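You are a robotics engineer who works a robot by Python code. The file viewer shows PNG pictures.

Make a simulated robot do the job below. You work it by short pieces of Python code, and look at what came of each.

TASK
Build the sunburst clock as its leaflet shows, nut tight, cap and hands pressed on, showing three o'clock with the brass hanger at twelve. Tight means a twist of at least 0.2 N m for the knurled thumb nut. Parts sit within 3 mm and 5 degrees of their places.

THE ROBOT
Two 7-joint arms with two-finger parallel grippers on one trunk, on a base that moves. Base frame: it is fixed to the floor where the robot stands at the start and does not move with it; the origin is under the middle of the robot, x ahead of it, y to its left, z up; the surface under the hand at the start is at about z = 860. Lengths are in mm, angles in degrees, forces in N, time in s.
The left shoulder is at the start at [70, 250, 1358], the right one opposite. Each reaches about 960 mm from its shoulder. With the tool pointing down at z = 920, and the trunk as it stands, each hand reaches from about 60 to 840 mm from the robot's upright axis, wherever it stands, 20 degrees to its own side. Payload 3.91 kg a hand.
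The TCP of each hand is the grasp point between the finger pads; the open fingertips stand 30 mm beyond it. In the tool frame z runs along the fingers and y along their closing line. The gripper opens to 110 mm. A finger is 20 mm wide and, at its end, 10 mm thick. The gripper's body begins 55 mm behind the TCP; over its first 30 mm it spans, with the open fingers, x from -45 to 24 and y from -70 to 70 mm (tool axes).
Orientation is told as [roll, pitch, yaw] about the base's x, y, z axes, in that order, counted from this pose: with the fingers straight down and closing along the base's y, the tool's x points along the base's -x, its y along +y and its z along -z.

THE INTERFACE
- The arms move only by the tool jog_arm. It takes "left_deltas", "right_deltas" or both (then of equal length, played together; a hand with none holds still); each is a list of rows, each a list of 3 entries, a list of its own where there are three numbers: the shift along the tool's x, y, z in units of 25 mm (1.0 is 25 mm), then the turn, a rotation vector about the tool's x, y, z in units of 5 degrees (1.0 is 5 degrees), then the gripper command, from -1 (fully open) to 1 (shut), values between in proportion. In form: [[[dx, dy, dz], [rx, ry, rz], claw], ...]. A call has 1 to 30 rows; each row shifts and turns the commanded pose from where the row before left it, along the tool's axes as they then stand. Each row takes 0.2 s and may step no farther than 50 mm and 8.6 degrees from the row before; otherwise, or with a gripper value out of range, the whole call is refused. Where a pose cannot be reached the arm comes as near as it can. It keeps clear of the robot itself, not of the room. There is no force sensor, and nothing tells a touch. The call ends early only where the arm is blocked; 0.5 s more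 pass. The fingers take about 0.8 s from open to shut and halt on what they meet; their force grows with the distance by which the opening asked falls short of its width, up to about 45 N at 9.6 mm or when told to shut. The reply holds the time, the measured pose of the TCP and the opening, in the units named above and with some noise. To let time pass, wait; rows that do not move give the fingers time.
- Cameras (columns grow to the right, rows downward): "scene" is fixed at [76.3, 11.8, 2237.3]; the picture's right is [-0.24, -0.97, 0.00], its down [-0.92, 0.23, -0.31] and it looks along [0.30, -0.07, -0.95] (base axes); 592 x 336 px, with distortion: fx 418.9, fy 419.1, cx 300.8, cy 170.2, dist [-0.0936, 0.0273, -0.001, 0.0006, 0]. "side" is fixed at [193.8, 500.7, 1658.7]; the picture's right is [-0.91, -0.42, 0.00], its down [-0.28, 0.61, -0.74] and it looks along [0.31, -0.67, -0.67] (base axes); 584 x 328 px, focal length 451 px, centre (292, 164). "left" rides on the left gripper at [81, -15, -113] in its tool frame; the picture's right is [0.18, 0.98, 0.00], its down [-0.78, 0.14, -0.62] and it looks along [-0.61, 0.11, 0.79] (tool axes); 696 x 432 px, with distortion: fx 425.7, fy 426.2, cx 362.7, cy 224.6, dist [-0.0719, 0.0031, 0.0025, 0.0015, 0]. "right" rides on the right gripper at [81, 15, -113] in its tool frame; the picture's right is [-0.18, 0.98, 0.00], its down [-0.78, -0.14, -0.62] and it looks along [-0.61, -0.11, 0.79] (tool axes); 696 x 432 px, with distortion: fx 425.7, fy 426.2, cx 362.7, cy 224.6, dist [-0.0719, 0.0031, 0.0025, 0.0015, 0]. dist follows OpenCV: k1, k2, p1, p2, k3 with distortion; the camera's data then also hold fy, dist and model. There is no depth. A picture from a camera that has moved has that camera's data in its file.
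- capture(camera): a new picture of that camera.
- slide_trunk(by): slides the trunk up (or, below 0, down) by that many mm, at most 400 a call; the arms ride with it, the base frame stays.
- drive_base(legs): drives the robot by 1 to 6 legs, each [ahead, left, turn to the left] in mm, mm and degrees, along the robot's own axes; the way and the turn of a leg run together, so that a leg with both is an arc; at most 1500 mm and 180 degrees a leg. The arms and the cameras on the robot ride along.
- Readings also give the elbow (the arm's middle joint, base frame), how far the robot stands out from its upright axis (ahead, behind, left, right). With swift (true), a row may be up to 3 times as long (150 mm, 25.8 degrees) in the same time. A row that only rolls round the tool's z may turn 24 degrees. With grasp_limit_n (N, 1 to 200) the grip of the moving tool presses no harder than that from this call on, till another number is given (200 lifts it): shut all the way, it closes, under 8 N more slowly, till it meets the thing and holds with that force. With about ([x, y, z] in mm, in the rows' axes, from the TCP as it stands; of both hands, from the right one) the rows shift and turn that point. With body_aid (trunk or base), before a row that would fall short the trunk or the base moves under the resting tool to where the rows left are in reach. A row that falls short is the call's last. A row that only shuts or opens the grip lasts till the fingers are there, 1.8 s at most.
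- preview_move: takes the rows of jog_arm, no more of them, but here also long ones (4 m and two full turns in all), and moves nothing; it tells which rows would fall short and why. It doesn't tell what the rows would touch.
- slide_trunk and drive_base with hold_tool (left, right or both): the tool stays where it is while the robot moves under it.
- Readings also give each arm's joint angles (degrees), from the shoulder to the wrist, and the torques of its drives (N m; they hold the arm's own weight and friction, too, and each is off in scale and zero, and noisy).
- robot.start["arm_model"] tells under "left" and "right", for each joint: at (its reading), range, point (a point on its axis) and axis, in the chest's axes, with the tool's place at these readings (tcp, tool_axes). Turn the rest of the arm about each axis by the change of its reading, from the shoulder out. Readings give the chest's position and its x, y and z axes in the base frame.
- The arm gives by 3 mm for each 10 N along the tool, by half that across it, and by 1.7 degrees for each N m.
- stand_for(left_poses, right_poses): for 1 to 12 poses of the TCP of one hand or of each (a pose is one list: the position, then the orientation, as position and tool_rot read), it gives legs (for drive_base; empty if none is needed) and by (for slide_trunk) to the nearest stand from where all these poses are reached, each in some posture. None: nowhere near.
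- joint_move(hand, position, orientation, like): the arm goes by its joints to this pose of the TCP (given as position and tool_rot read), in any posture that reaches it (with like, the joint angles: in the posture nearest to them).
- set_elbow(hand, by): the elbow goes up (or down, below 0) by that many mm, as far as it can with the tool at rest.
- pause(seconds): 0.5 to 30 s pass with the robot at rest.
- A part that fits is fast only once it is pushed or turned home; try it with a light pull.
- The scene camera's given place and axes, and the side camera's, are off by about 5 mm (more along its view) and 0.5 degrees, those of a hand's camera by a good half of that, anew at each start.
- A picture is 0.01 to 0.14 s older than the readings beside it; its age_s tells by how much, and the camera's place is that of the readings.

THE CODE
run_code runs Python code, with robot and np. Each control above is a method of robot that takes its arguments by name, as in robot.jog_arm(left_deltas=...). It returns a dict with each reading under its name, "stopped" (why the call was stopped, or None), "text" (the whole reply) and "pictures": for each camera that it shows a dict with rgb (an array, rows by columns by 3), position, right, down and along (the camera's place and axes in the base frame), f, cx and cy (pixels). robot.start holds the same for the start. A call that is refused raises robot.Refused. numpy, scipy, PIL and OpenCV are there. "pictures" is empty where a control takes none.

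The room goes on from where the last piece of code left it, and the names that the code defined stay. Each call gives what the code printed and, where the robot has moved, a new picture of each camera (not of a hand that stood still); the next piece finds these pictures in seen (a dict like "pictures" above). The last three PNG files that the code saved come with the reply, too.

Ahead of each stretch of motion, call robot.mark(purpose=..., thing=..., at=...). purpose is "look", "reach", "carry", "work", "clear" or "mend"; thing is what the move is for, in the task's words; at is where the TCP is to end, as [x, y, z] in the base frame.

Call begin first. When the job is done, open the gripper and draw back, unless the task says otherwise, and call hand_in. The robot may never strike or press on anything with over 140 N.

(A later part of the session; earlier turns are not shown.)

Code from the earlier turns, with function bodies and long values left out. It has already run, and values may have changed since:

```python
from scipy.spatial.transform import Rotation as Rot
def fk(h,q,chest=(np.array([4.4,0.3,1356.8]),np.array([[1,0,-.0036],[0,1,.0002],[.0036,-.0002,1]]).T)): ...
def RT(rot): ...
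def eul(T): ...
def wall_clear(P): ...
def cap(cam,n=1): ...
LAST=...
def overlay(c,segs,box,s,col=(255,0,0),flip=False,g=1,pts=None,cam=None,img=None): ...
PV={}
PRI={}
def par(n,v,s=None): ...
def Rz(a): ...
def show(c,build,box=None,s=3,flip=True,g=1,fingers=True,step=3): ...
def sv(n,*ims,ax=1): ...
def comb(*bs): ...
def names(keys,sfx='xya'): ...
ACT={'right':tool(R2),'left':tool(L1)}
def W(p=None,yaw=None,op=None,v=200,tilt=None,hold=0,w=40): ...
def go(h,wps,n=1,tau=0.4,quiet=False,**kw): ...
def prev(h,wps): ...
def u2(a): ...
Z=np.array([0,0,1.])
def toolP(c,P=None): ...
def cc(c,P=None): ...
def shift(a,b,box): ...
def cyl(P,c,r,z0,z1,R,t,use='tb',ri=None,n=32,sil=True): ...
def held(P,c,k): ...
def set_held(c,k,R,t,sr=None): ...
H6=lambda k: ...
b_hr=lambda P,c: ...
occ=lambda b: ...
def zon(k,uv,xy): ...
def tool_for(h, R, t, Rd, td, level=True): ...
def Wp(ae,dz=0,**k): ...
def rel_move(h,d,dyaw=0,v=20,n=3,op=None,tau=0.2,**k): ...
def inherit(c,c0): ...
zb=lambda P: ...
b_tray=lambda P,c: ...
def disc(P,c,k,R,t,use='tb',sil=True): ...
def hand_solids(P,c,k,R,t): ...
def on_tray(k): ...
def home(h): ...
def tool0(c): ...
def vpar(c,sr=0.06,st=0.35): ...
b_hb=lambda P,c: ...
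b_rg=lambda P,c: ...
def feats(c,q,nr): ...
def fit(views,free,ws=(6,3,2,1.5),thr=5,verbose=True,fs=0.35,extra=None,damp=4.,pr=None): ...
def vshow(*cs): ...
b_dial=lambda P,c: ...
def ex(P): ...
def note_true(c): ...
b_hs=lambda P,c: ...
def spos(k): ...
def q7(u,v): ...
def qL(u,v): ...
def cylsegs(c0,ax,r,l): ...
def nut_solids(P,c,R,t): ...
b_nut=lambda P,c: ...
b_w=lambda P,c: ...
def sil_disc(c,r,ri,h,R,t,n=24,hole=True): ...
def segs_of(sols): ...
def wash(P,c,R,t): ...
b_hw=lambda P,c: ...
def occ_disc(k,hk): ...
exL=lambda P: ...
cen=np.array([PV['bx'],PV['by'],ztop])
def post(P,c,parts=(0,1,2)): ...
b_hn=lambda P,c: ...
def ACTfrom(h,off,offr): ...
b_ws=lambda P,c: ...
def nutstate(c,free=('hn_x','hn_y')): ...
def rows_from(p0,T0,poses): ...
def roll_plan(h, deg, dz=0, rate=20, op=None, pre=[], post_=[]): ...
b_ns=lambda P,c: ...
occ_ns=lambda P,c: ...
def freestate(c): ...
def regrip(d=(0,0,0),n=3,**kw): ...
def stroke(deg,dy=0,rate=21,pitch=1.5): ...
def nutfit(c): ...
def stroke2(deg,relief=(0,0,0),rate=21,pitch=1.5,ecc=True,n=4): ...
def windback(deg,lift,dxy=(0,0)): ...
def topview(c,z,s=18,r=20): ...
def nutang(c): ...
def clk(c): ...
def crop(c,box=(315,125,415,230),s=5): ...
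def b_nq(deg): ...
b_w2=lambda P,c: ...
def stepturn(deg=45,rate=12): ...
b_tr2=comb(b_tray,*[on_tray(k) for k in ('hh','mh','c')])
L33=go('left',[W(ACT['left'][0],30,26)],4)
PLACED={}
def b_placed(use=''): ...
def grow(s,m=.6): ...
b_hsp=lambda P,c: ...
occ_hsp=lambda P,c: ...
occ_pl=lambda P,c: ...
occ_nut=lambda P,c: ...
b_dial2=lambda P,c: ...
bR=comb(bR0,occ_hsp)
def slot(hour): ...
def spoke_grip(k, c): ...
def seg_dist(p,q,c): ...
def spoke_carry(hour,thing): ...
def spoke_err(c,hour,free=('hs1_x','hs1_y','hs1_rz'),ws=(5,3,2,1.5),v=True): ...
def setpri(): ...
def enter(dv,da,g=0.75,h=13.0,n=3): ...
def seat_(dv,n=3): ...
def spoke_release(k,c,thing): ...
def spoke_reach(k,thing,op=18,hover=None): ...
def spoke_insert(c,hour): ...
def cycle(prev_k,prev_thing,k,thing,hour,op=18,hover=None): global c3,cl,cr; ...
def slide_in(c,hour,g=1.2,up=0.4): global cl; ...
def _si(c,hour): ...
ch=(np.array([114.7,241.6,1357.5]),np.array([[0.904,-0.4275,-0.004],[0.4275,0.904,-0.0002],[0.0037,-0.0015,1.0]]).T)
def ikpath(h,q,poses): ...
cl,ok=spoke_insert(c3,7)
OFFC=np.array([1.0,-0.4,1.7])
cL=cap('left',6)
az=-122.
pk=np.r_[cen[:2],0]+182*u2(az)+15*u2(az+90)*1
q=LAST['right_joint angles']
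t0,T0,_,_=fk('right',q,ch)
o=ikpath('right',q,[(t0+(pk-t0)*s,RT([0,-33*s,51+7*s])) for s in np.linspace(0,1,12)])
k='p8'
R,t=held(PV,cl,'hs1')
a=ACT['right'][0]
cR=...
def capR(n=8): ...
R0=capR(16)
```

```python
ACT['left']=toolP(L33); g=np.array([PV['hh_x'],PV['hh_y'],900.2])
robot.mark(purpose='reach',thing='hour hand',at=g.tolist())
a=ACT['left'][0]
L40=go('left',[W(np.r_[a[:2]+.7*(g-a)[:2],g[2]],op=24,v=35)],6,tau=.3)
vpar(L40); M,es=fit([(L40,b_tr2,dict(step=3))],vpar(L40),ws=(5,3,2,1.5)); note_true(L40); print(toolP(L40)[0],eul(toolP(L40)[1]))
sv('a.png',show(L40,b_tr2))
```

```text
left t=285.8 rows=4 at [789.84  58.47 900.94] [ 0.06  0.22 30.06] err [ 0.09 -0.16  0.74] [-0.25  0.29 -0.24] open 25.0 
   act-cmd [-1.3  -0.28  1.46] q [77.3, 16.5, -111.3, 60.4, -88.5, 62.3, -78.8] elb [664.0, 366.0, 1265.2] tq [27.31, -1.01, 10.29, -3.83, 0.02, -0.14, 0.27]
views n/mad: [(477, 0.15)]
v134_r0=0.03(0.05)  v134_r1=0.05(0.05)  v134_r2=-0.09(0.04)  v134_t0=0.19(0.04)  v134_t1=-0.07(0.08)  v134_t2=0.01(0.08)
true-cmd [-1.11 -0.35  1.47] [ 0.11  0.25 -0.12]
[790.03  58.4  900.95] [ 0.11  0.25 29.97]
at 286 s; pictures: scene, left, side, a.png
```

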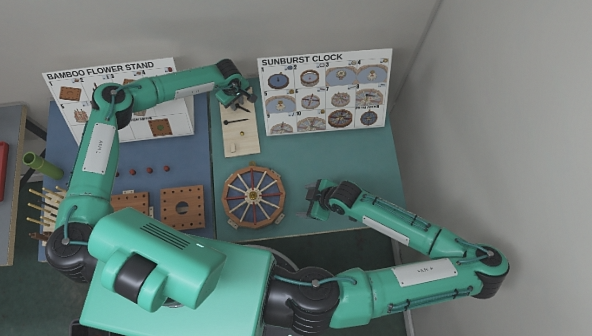

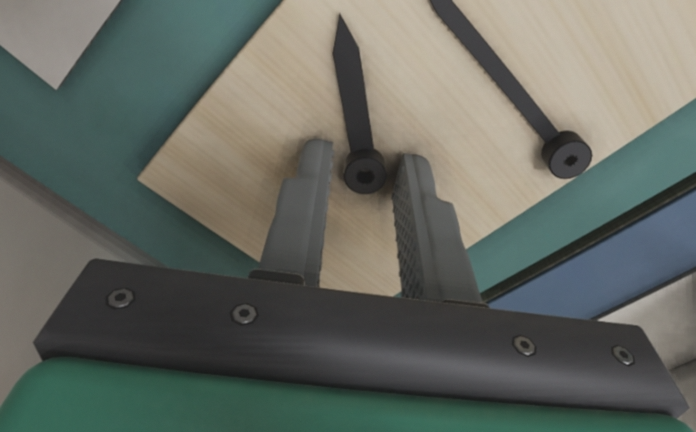

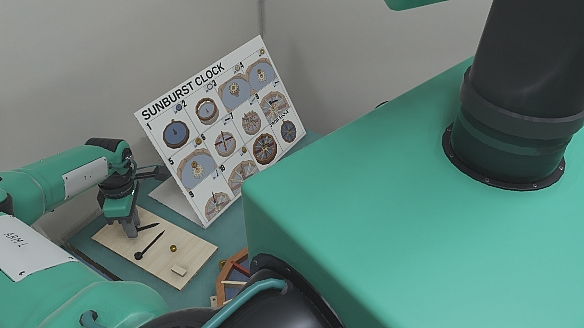

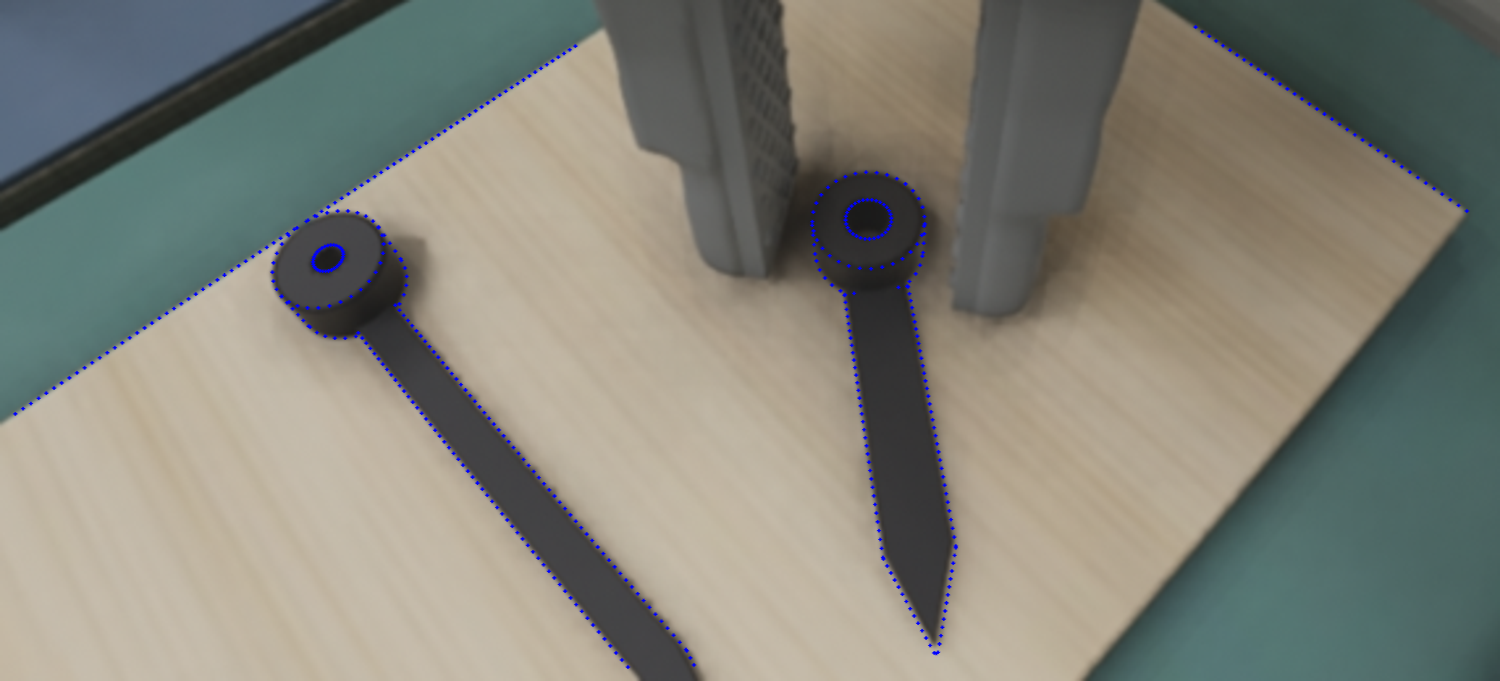

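```python
a=ACT['left'][0]
L41=go('left',[W(a+np.array([0,0.1,-0.5]),op=19,v=5),W(op=0,hold=.5)],6,tau=.2)
vpar(L41); b_rest=comb(b_tray,on_tray('mh'))
M,es=fit([(L41,b_rest,dict(step=3))],vpar(L41),ws=(5,3,2,1.5)); note_true(L41)
print(set_held(L41,'hH',Rz(PV['hh_a']),[PV['hh_x'],PV['hh_y'],zb(PV)]))
b_hH=lambda P,c:hand_solids(P,c,'hh',*held(P,c,'hH'))
M,es=fit([(L41,b_hH,dict(step=2,margin=1))],['hH_x','hH_y','hH_rz'],ws=(8,5,3,2,1.5))
sv('a.png',show(L41,comb(b_rest,b_hH)))
```

```text
left t=287.1 rows=5 at [790.27  59.13 900.33] [ 0.16  0.24 30.06] err [ 0.24  0.63 -0.12] [ 0.04 -0.01  0.09] open 14.0 
   act-cmd [-0.87  0.28  1.35] q [77.2, 16.5, -111.3, 60.2, -88.5, 62.3, -79.0] elb [664.0, 366.0, 1265.2] tq [26.21, -0.56, 9.71, -4.05, 0.06, 0.05, 0.25]
views n/mad: [(328, 0.16)]
v135_r0=-0.00(0.05)  v135_r1=0.04(0.05)  v135_r2=-0.07(0.04)  v135_t0=-0.12(0.05)  v135_t1=-0.01(0.16)  v135_t2=0.17(0.11)
true-cmd [-0.99  0.27  1.51] [ 0.18  0.27 -0.1 ]
(array([ -0.27,  -0.21, -32.33]), array([   0.25,    0.2 , -161.56]))
views n/mad: [(172, 0.16)]
hH_x=0.84(0.13)  hH_y=0.17(0.09)  hH_rz=-161.54(0.14)
at 287 s; pictures: scene, left, side, a.png
```

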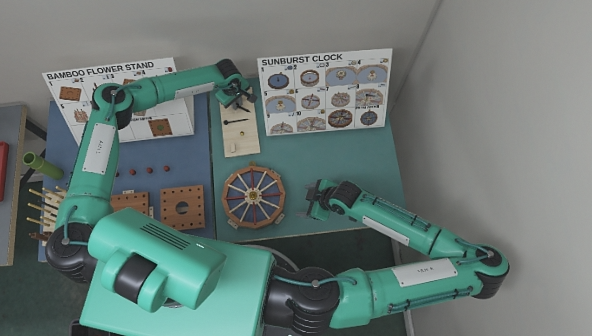

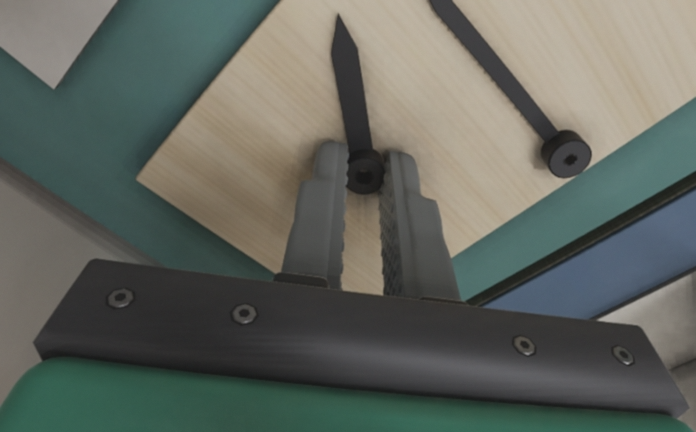

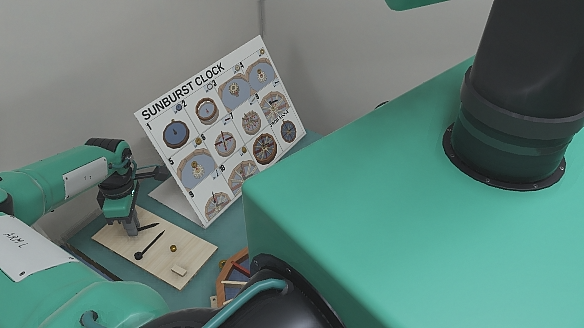

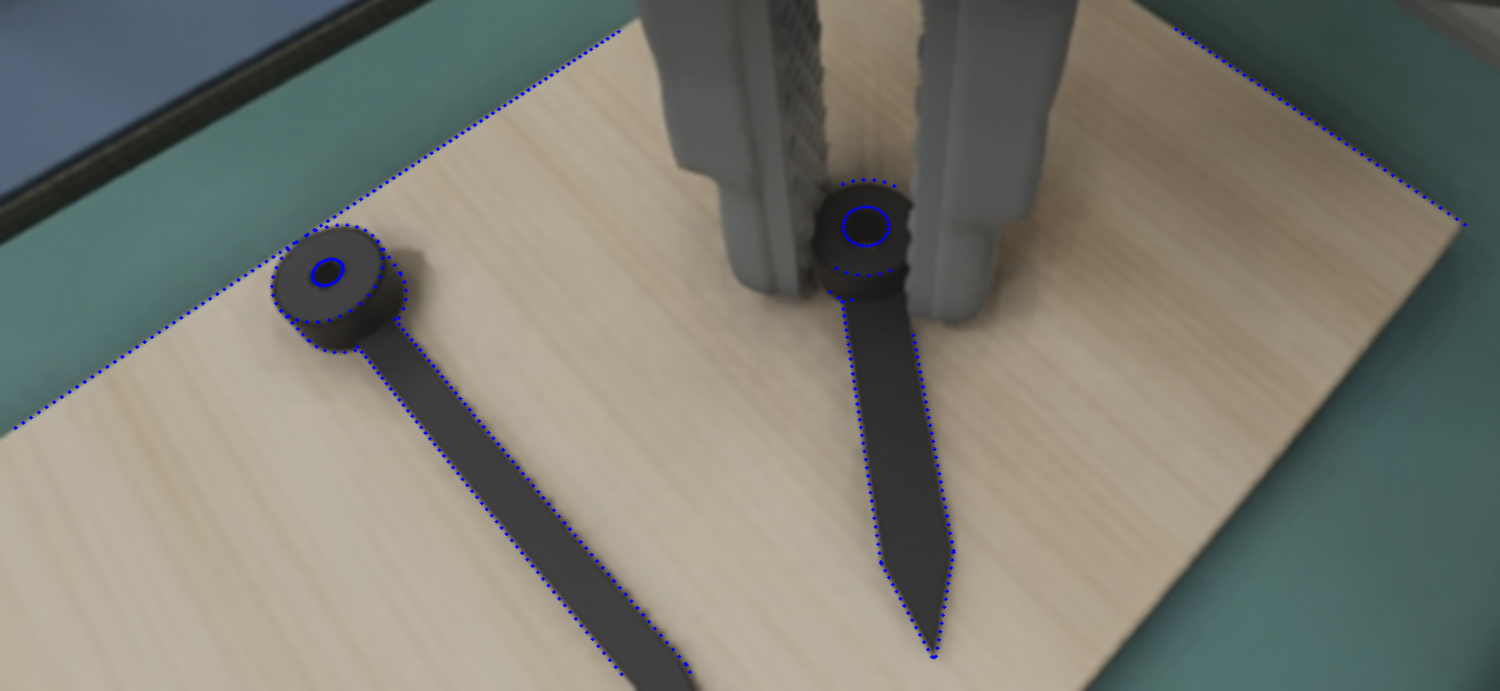

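```python
sv('a.png',show(L41,b_hH,box=(330,135,400,205),s=14,g=.55,step=2,fingers=False))
sv('b.png',show(L40,on_tray('hh'),box=(330,135,400,205),s=14,g=.55,step=2,fingers=False))
```

```text
at 287 s; pictures: a.png, b.png
```

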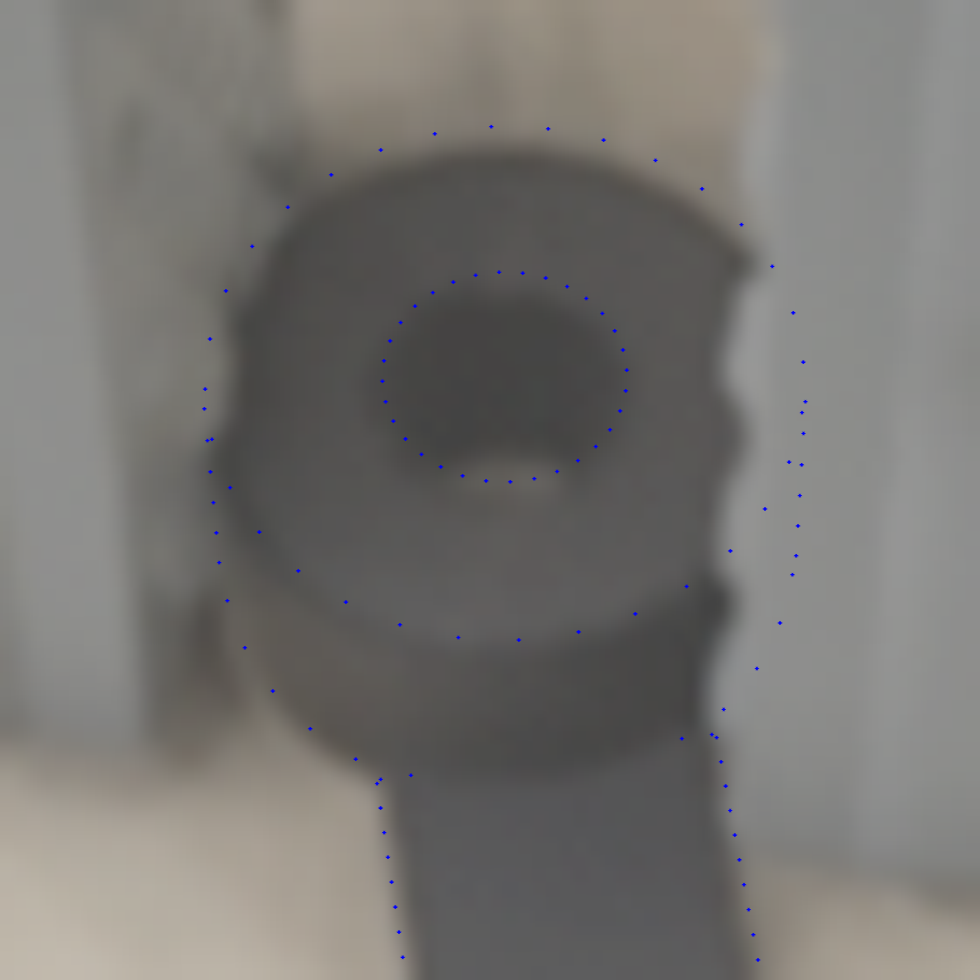

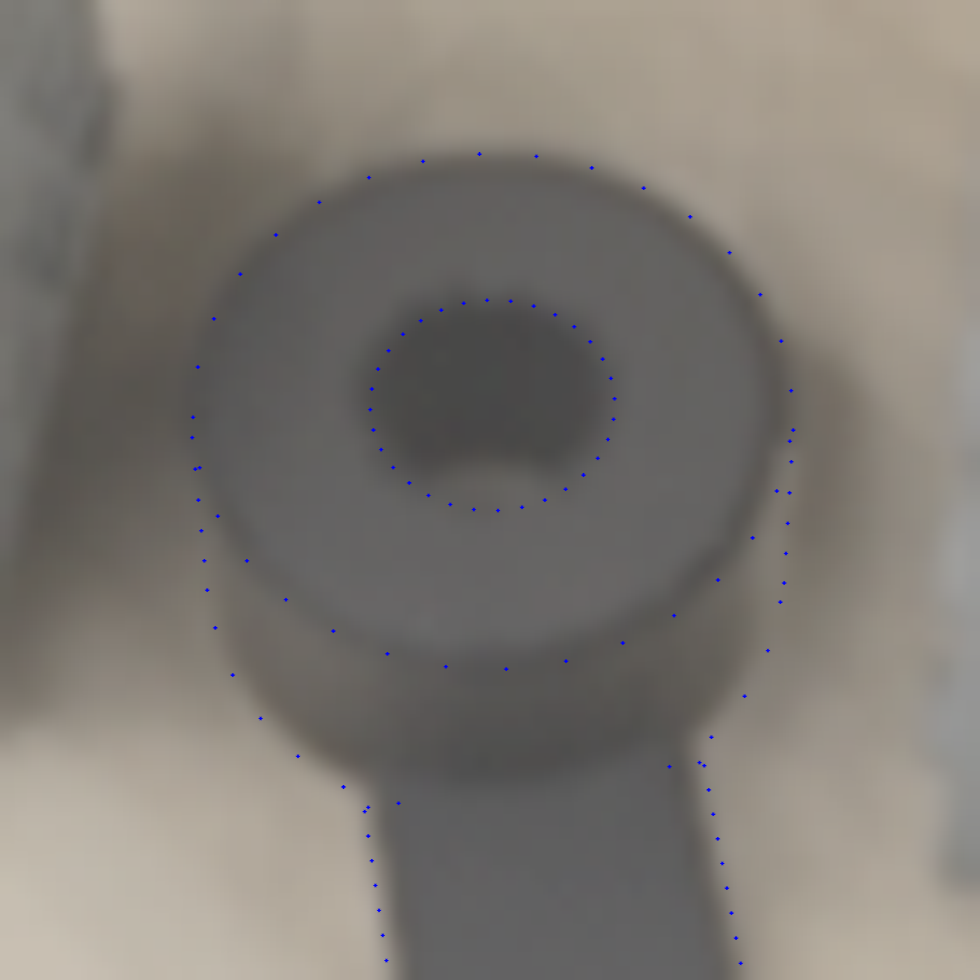

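```python
for n_ in ('hh_l','hh_w','tipl','hh_R','hh_r','hh_h'): print(n_,round(PV[n_],2),PRI.get(n_))
PV['hH_x']=0.2
o=dict(step=1.5,margin=1,thr=2.5)
M,es=fit([(L33,on_tray('hh'),o),(L40,on_tray('hh'),o),(L41,b_hH,o)],names(['hh'])+['hh_R','hh_r','hh_h','hh_l','hh_w','tipl','hH_x','hH_y','hH_rz'],ws=(2,1.5,1.5))
sv('a.png',show(L41,b_hH,box=(330,135,400,205),s=14,g=.55,step=2,fingers=False))
sv('b.png',show(L40,on_tray('hh'),box=(320,5,400,205),s=6,g=.55,step=2,fingers=False))
```

```text
hh_l 56.57 None
hh_w 9.26 None
tipl 12.0 None
hh_R 7.98 None
hh_r 3.26 None
hh_h 8.68 None
views n/mad: [(255, 0.12), (271, 0.13), (223, 0.11)]
hh_x=790.14(0.17)  hh_y=59.15(0.17)  hh_a=-131.64(0.07)  hh_R=8.05(0.08)  hh_r=3.27(0.10)  hh_h=8.15(0.46)  hh_l=56.10(0.29)  hh_w=9.15(0.04)  tipl=11.71(0.29)  hH_x=0.56(0.25)  hH_y=0.10(0.11)  hH_rz=-161.52(0.12)
at 287 s; pictures: a.png, b.png
```

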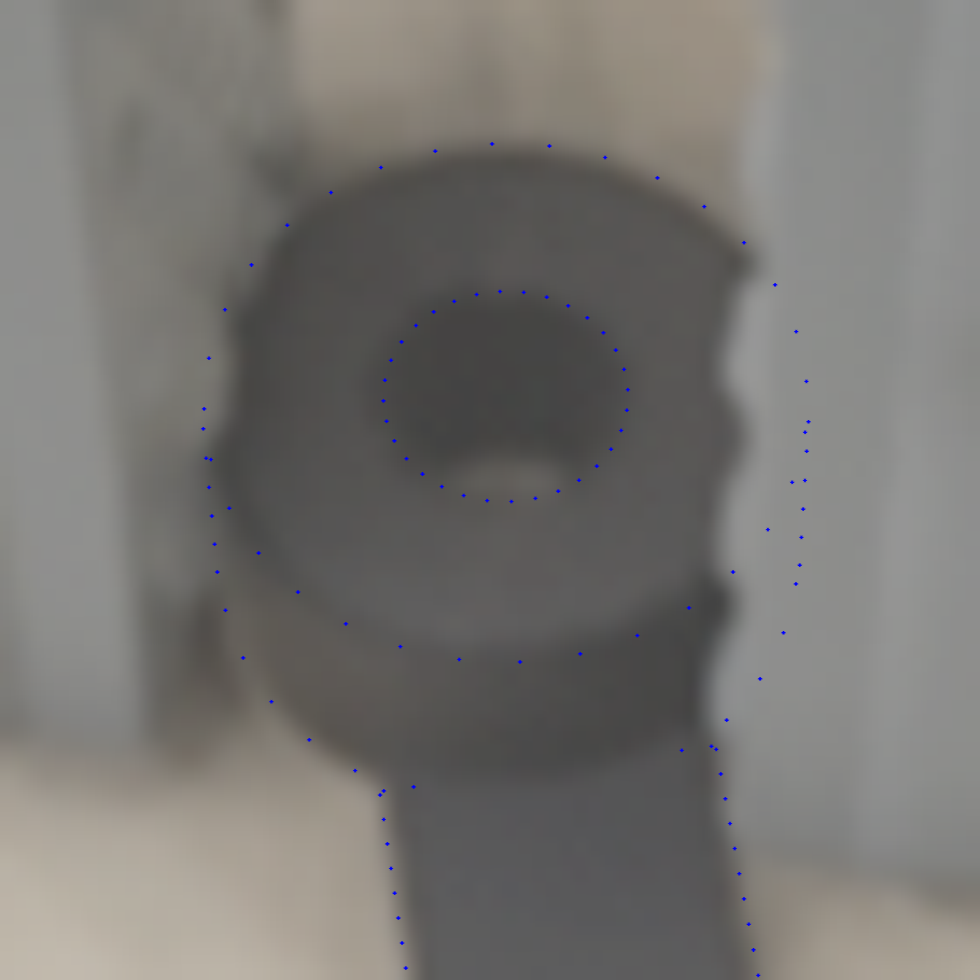

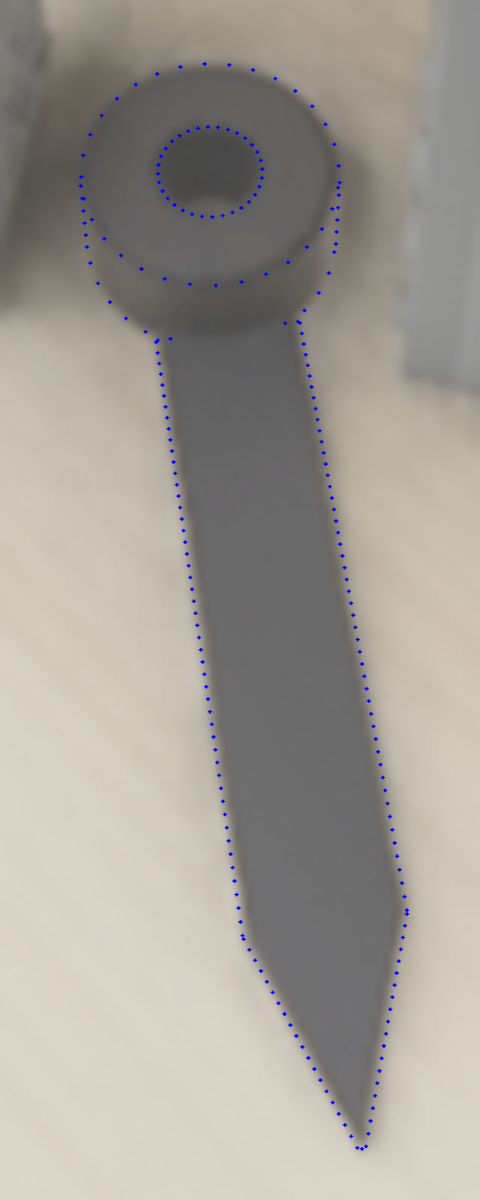

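```python
OFFL=np.array([-1.1,0.35,0.5]); ACTfrom('left',OFFL,[0.1,0.1,0]); a=ACT['left'][0]
PC=np.array([PV['bx'],PV['by'],0]); print(PC,cen)
def tcp_for(k,z,dirn):
    yw=dirn-PV[k+'_rz']; yw=(yw+90)%360-90
    return PC+z*Z-Rz(yw)@np.array([PV[k+'_x'],PV[k+'_y'],PV[k+'_z']]),yw
tg,yw=tcp_for('hH',PV['z_s2']+4.5,-99.4); print(tg,yw)
robot.mark(purpose='carry',thing='hour hand',at=tcp_for('hH',PV['z_th'],-99.4)[0].tolist())
L42=go('left',[W(a+22*Z,v=80),W(np.array([705,64,975.]),v=180),W(np.r_[tg[:2]+[8,0],992],yw,v=200,tilt=(0,0)),W(tg,v=45)],6)
occ_pl=b_placed(); occ_hH=lambda P,c:[dict(s,use='') for s in b_hH(P,c) if 'loops' in s]
bL=comb(b_hs,b_rg,b_ws,occ_ns,occ_pl)
vpar(L42); M,es=fit([(L42,comb(bL,occ_hH),dict(step=3))],vpar(L42),ws=(6,3,2,1.5)); note_true(L42)
M,es=fit([(L42,b_hH,o)],['hH_x','hH_y','hH_rz'],ws=(2,1.5))
def rep(c,k):
    R,t=held(PV,c,k); e=Rot.from_matrix(R).as_euler('xyz',degrees=True); dv=t-PC; print('  off axis %.2f %.2f  bottom z %.2f  dir %.2f tilt %.2f %.2f'%(*dv,e[2],e[0],e[1])); return dv,e
dv,e=rep(L42,'hH')
sv('a.png',show(L42,comb(bL,b_hH,lambda P,c:post(P,c,(1,2)))))
R1=capR(8); sv('b.png',show(R1,lambda P,c:post(P,c,(1,2))+hand_solids(P,c,'hh',*held(P,L42,'hH')),box=(330,160,450,260),s=10,step=1.5))
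```

```text
[440.06  74.07   0.  ] [440.06  74.07 903.5 ]
[439.88  73.53 977.37] 62.12465817871464
left t=290.6 rows=15 at [438.69  72.94 980.33] [ 0.12  0.03 61.98] err [-1.19 -0.59  2.96] [ 0.12  0.03 -0.14] open 14.0 
   act-cmd [-2.29 -0.24  3.46] q [83.2, 12.7, -114.4, 116.9, -108.7, 70.4, 16.2] elb [663.1, 338.0, 1301.0] tq [19.66, -2.15, 11.03, -1.36, -0.01, -0.11, 0.26]
views n/mad: [(648, 0.21)]
v136_r0=0.01(0.05)  v136_r1=-0.08(0.05)  v136_r2=0.01(0.04)  v136_t0=0.04(0.10)  v136_t1=-0.48(0.09)  v136_t2=-0.70(0.06)
true-cmd [-2.25 -0.72  2.76] [ 0.19  0.01 -0.13]
views n/mad: [(224, 0.21)]
hH_x=0.65(0.11)  hH_y=0.23(0.09)  hH_rz=-161.29(0.14)
  off axis -1.25 -0.91  bottom z 947.31  dir -99.30 tilt 0.21 0.24
at 291 s; pictures: scene, left, side, a.png, b.png
```

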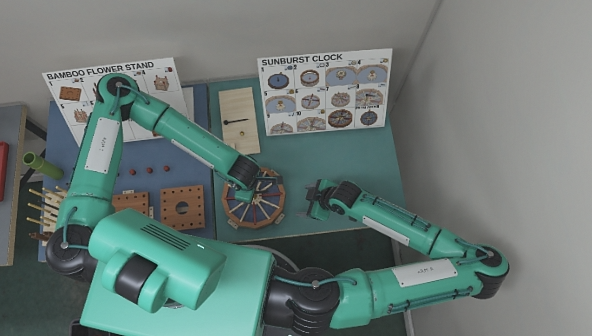

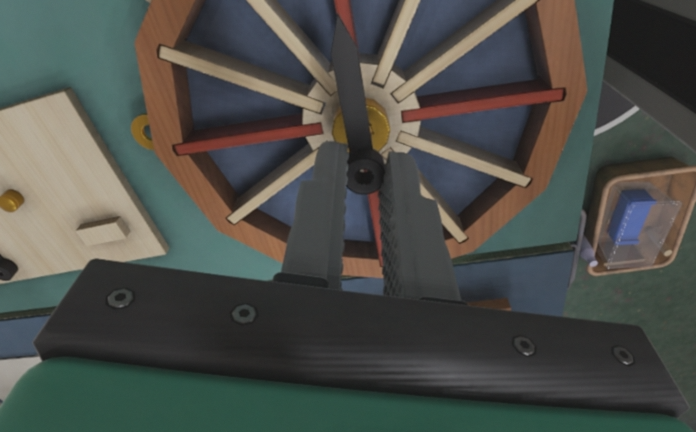

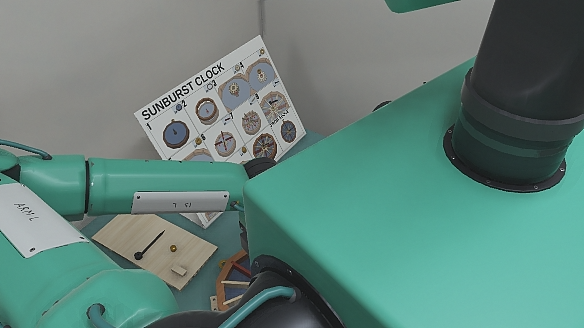

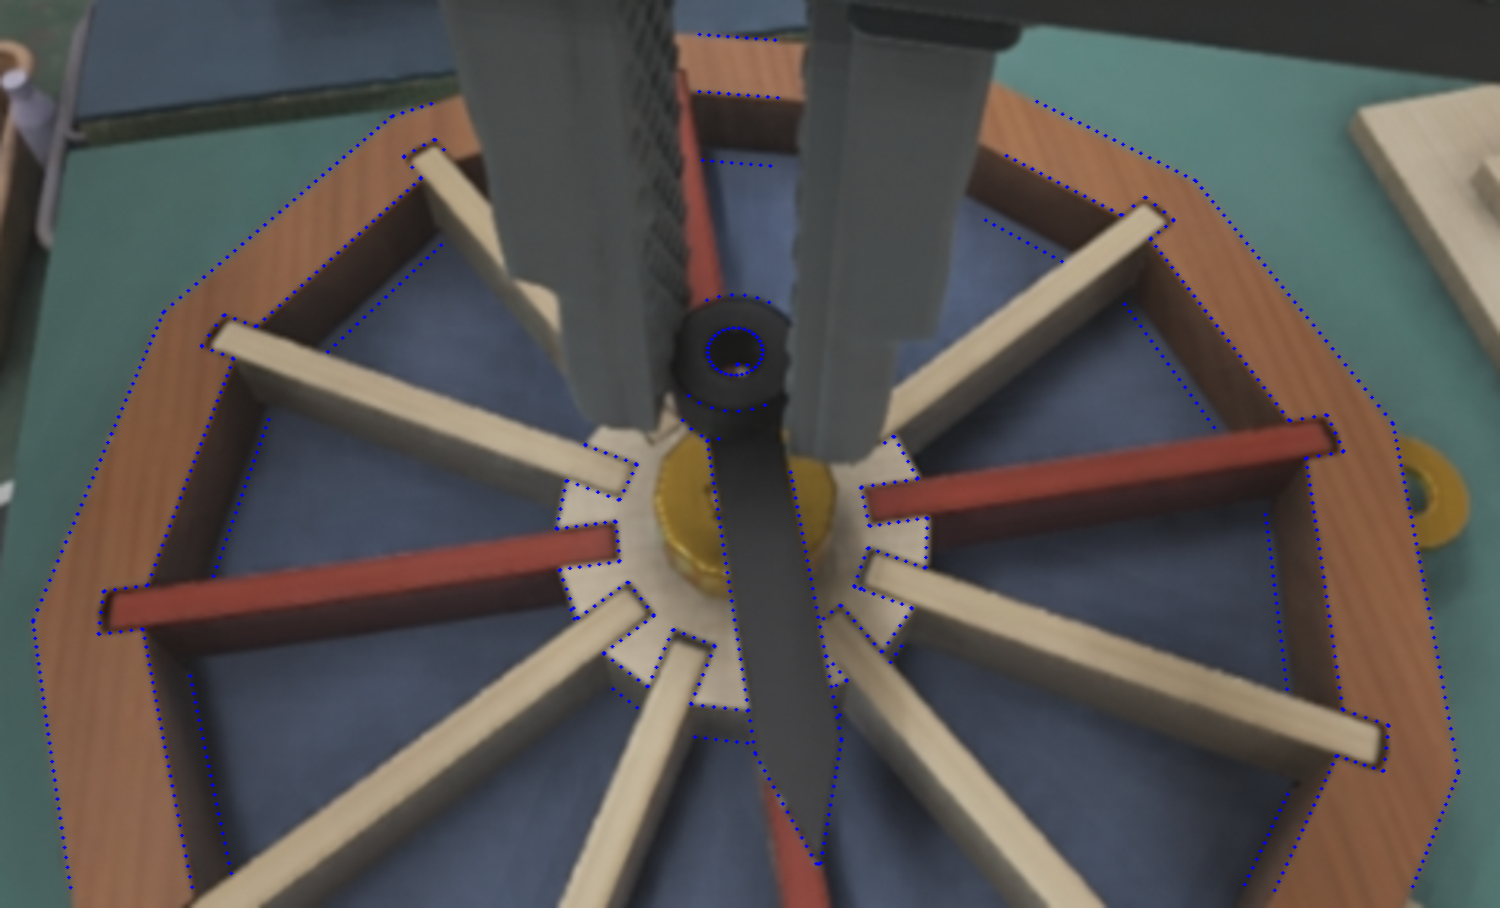

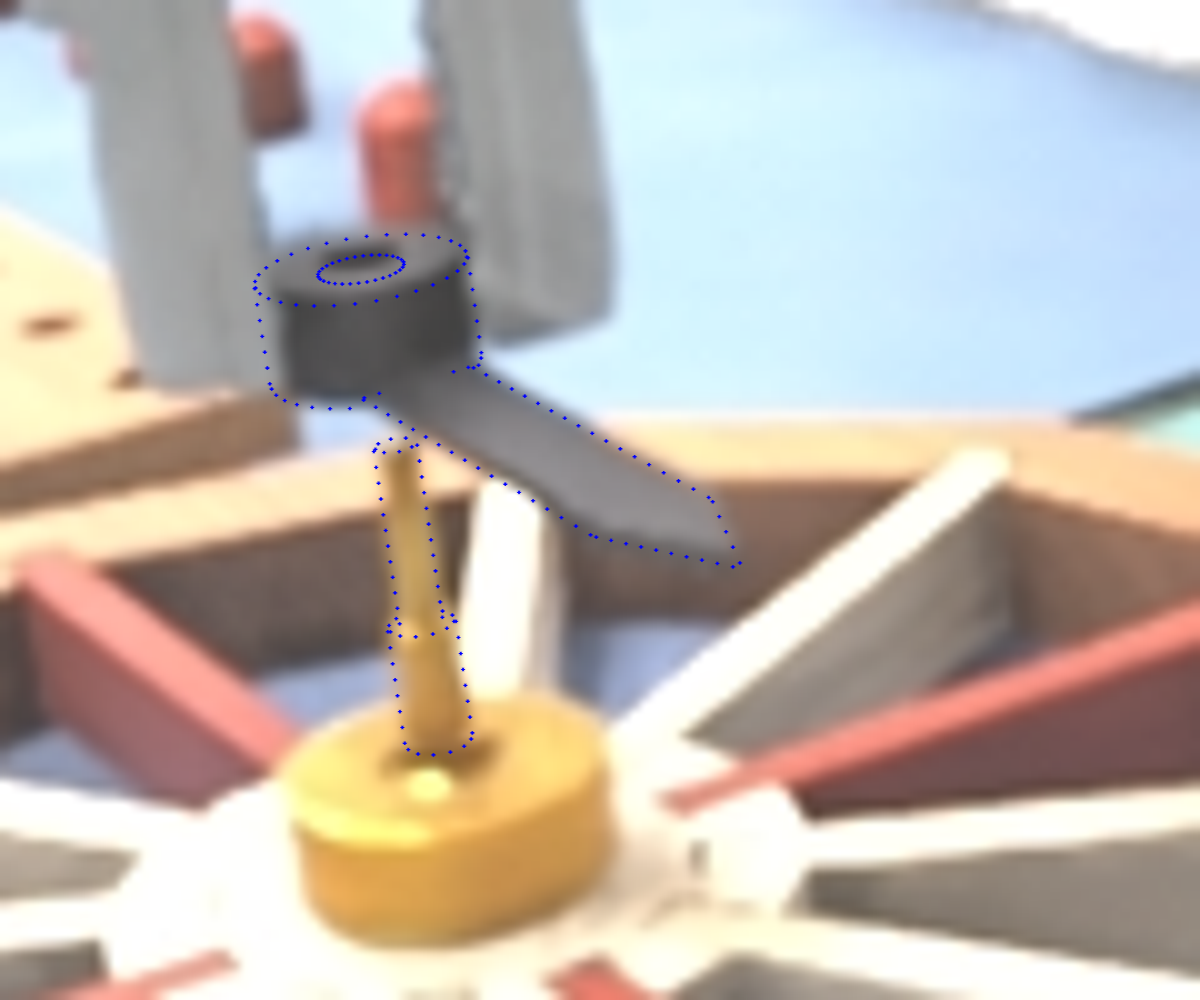

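```python
def meas(c,k,bh,bocc=None,free=None,ws=(5,3,2,1.5)):
    oc=lambda P,c_:[dict(s,use='') for s in bh(P,c_) if 'loops' in s]
    vpar(c); M,es=fit([(c,comb(bL,oc,*([bocc] if bocc else [])),dict(step=3))],vpar(c),ws=ws,verbose=False); print('  clock fit',len(es[0]),np.median(np.abs(es[0])).round(2)); note_true(c)
    if free:
        op_=lambda P,c_:[dict(s,use='') for s in post(P,c_,(1,2)) if 'loops' in s]
        fit([(c,comb(bh,op_),o)],free,ws=(2,1.5))
    return rep(c,k)
def viewR(b,name='b.png'):
    r=capR(8); sv(name,show(r,b,box=(330,150,450,250),s=10,step=1.5)); return r
a=ACT['left'][0]; d=-0.7*dv[:2]
L43=go('left',[W(a+np.r_[d,943.8-dv[2]],v=8),W(a+np.r_[d,929.7-dv[2]],v=22)],6,tau=.3)
dv,e=meas(L43,'hH',b_hH,free=['hH_x','hH_y','hH_rz'])
sv('a.png',show(L43,comb(b_hH,lambda P,c:post(P,c,(1,2))),box=(320,130,410,220),s=11,g=.55,step=2))
R2=viewR(lambda P,c:post(P,c,(1,2))+hand_solids(P,c,'hh',*held(P,L43,'hH')))
```

```text
left t=292.2 rows=7 at [441.05  74.37 961.43] [ 0.1  -0.01 62.01] err [ 1.44  1.28 -0.6 ] [0.05 0.01 0.02] open 14.0 
   act-cmd [-0.81  0.55  2.16] q [81.5, 12.8, -115.7, 115.5, -110.7, 69.4, 15.8] elb [661.0, 340.8, 1290.0] tq [19.79, -2.07, 10.93, -0.53, 0.02, -0.13, 0.29]
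  clock fit 647 0.21
true-cmd [-0.89  0.44  1.51] [ 0.17 -0.05 -0.12]
views n/mad: [(216, 0.36)]
hH_x=0.66(0.13)  hH_y=0.19(0.11)  hH_rz=-161.27(0.16)
  off axis 1.05 0.91  bottom z 928.45  dir -99.26 tilt 0.25 0.29
at 292 s; pictures: scene, left, side, a.png, b.png
```

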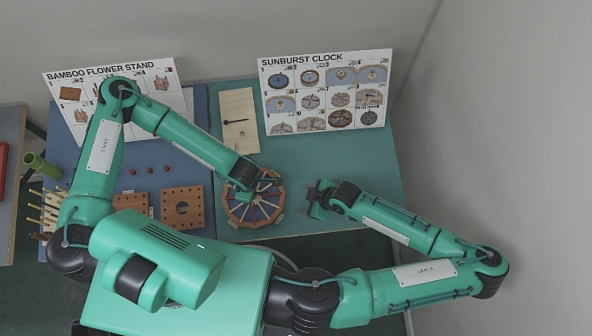

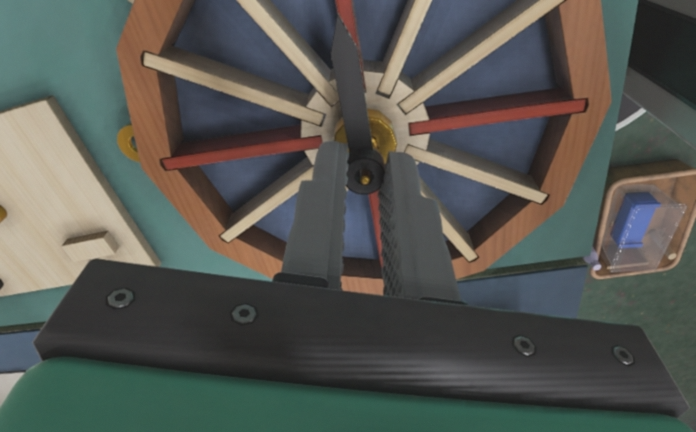

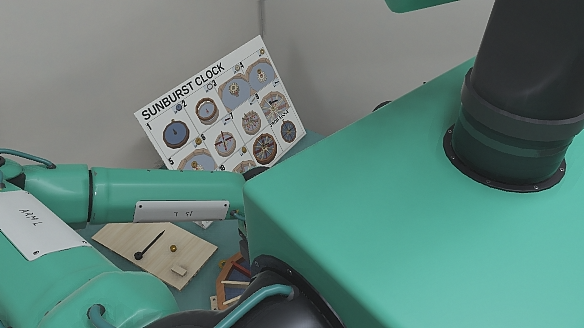

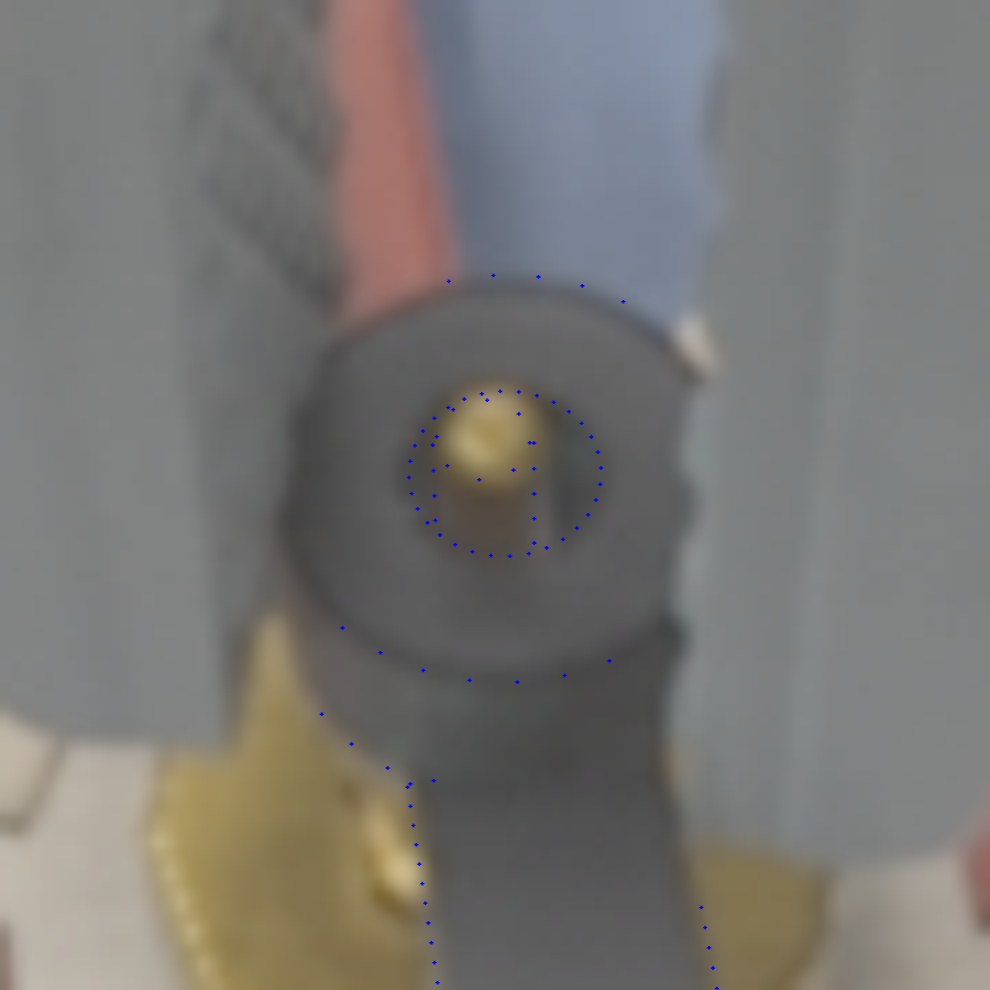

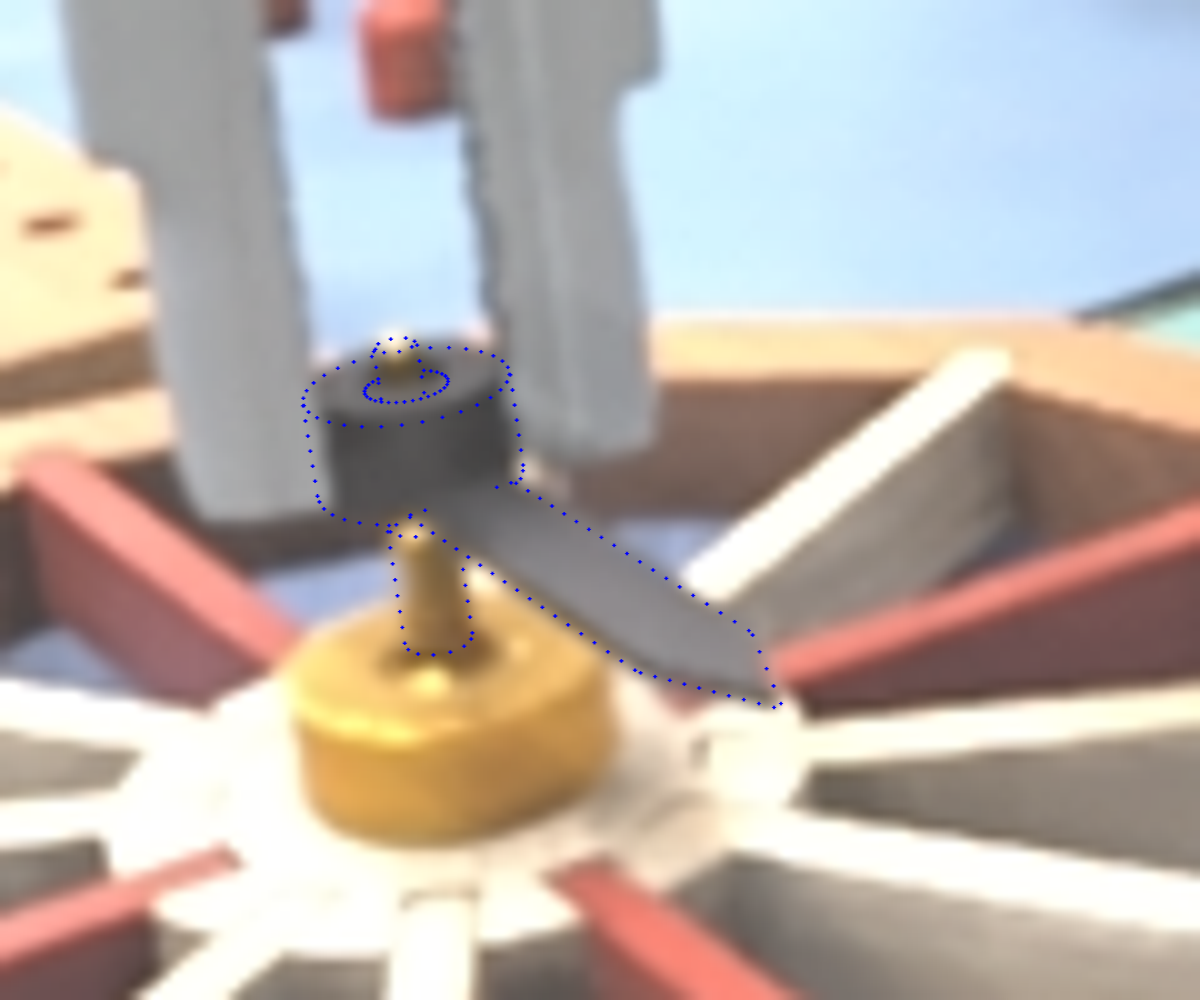

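```python
a=ACT['left'][0]; d=np.array([-0.62,-0.58])
L44=go('left',[W(a+np.r_[d,-0.8],v=4),W(a+np.r_[d,922.8-dv[2]],v=10)],6,tau=.3)
dv,e=meas(L44,'hH',b_hH,free=['hH_x','hH_y','hH_rz'])
sv('a.png',show(L44,comb(b_hH,lambda P,c:post(P,c,(1,2))),box=(320,130,410,220),s=11,g=.55,step=2))
R2=viewR(lambda P,c:post(P,c,(1,2))+hand_solids(P,c,'hh',*held(P,L44,'hH')))
```

```text
left t=293.5 rows=6 at [440.65  74.54 958.  ] [ 0.1   0.   61.98] err [0.3  0.86 2.87] [ 0.07  0.09 -0.03] open 14.0 
   act-cmd [-0.59  1.31  4.38] q [81.1, 12.6, -115.9, 115.0, -110.9, 69.2, 15.6] elb [660.3, 337.8, 1289.5] tq [18.32, -2.5, 10.16, -1.58, -0.11, -0.26, 0.27]
  clock fit 648 0.21
true-cmd [-0.29  0.11  3.58] [ 0.15 -0.01 -0.14]
views n/mad: [(216, 0.3)]
hH_x=1.24(0.13)  hH_y=0.27(0.11)  hH_rz=-161.56(0.16)
  off axis 1.24 0.52  bottom z 924.87  dir -99.57 tilt 0.25 0.25
at 294 s; pictures: scene, left, side, a.png, b.png
```

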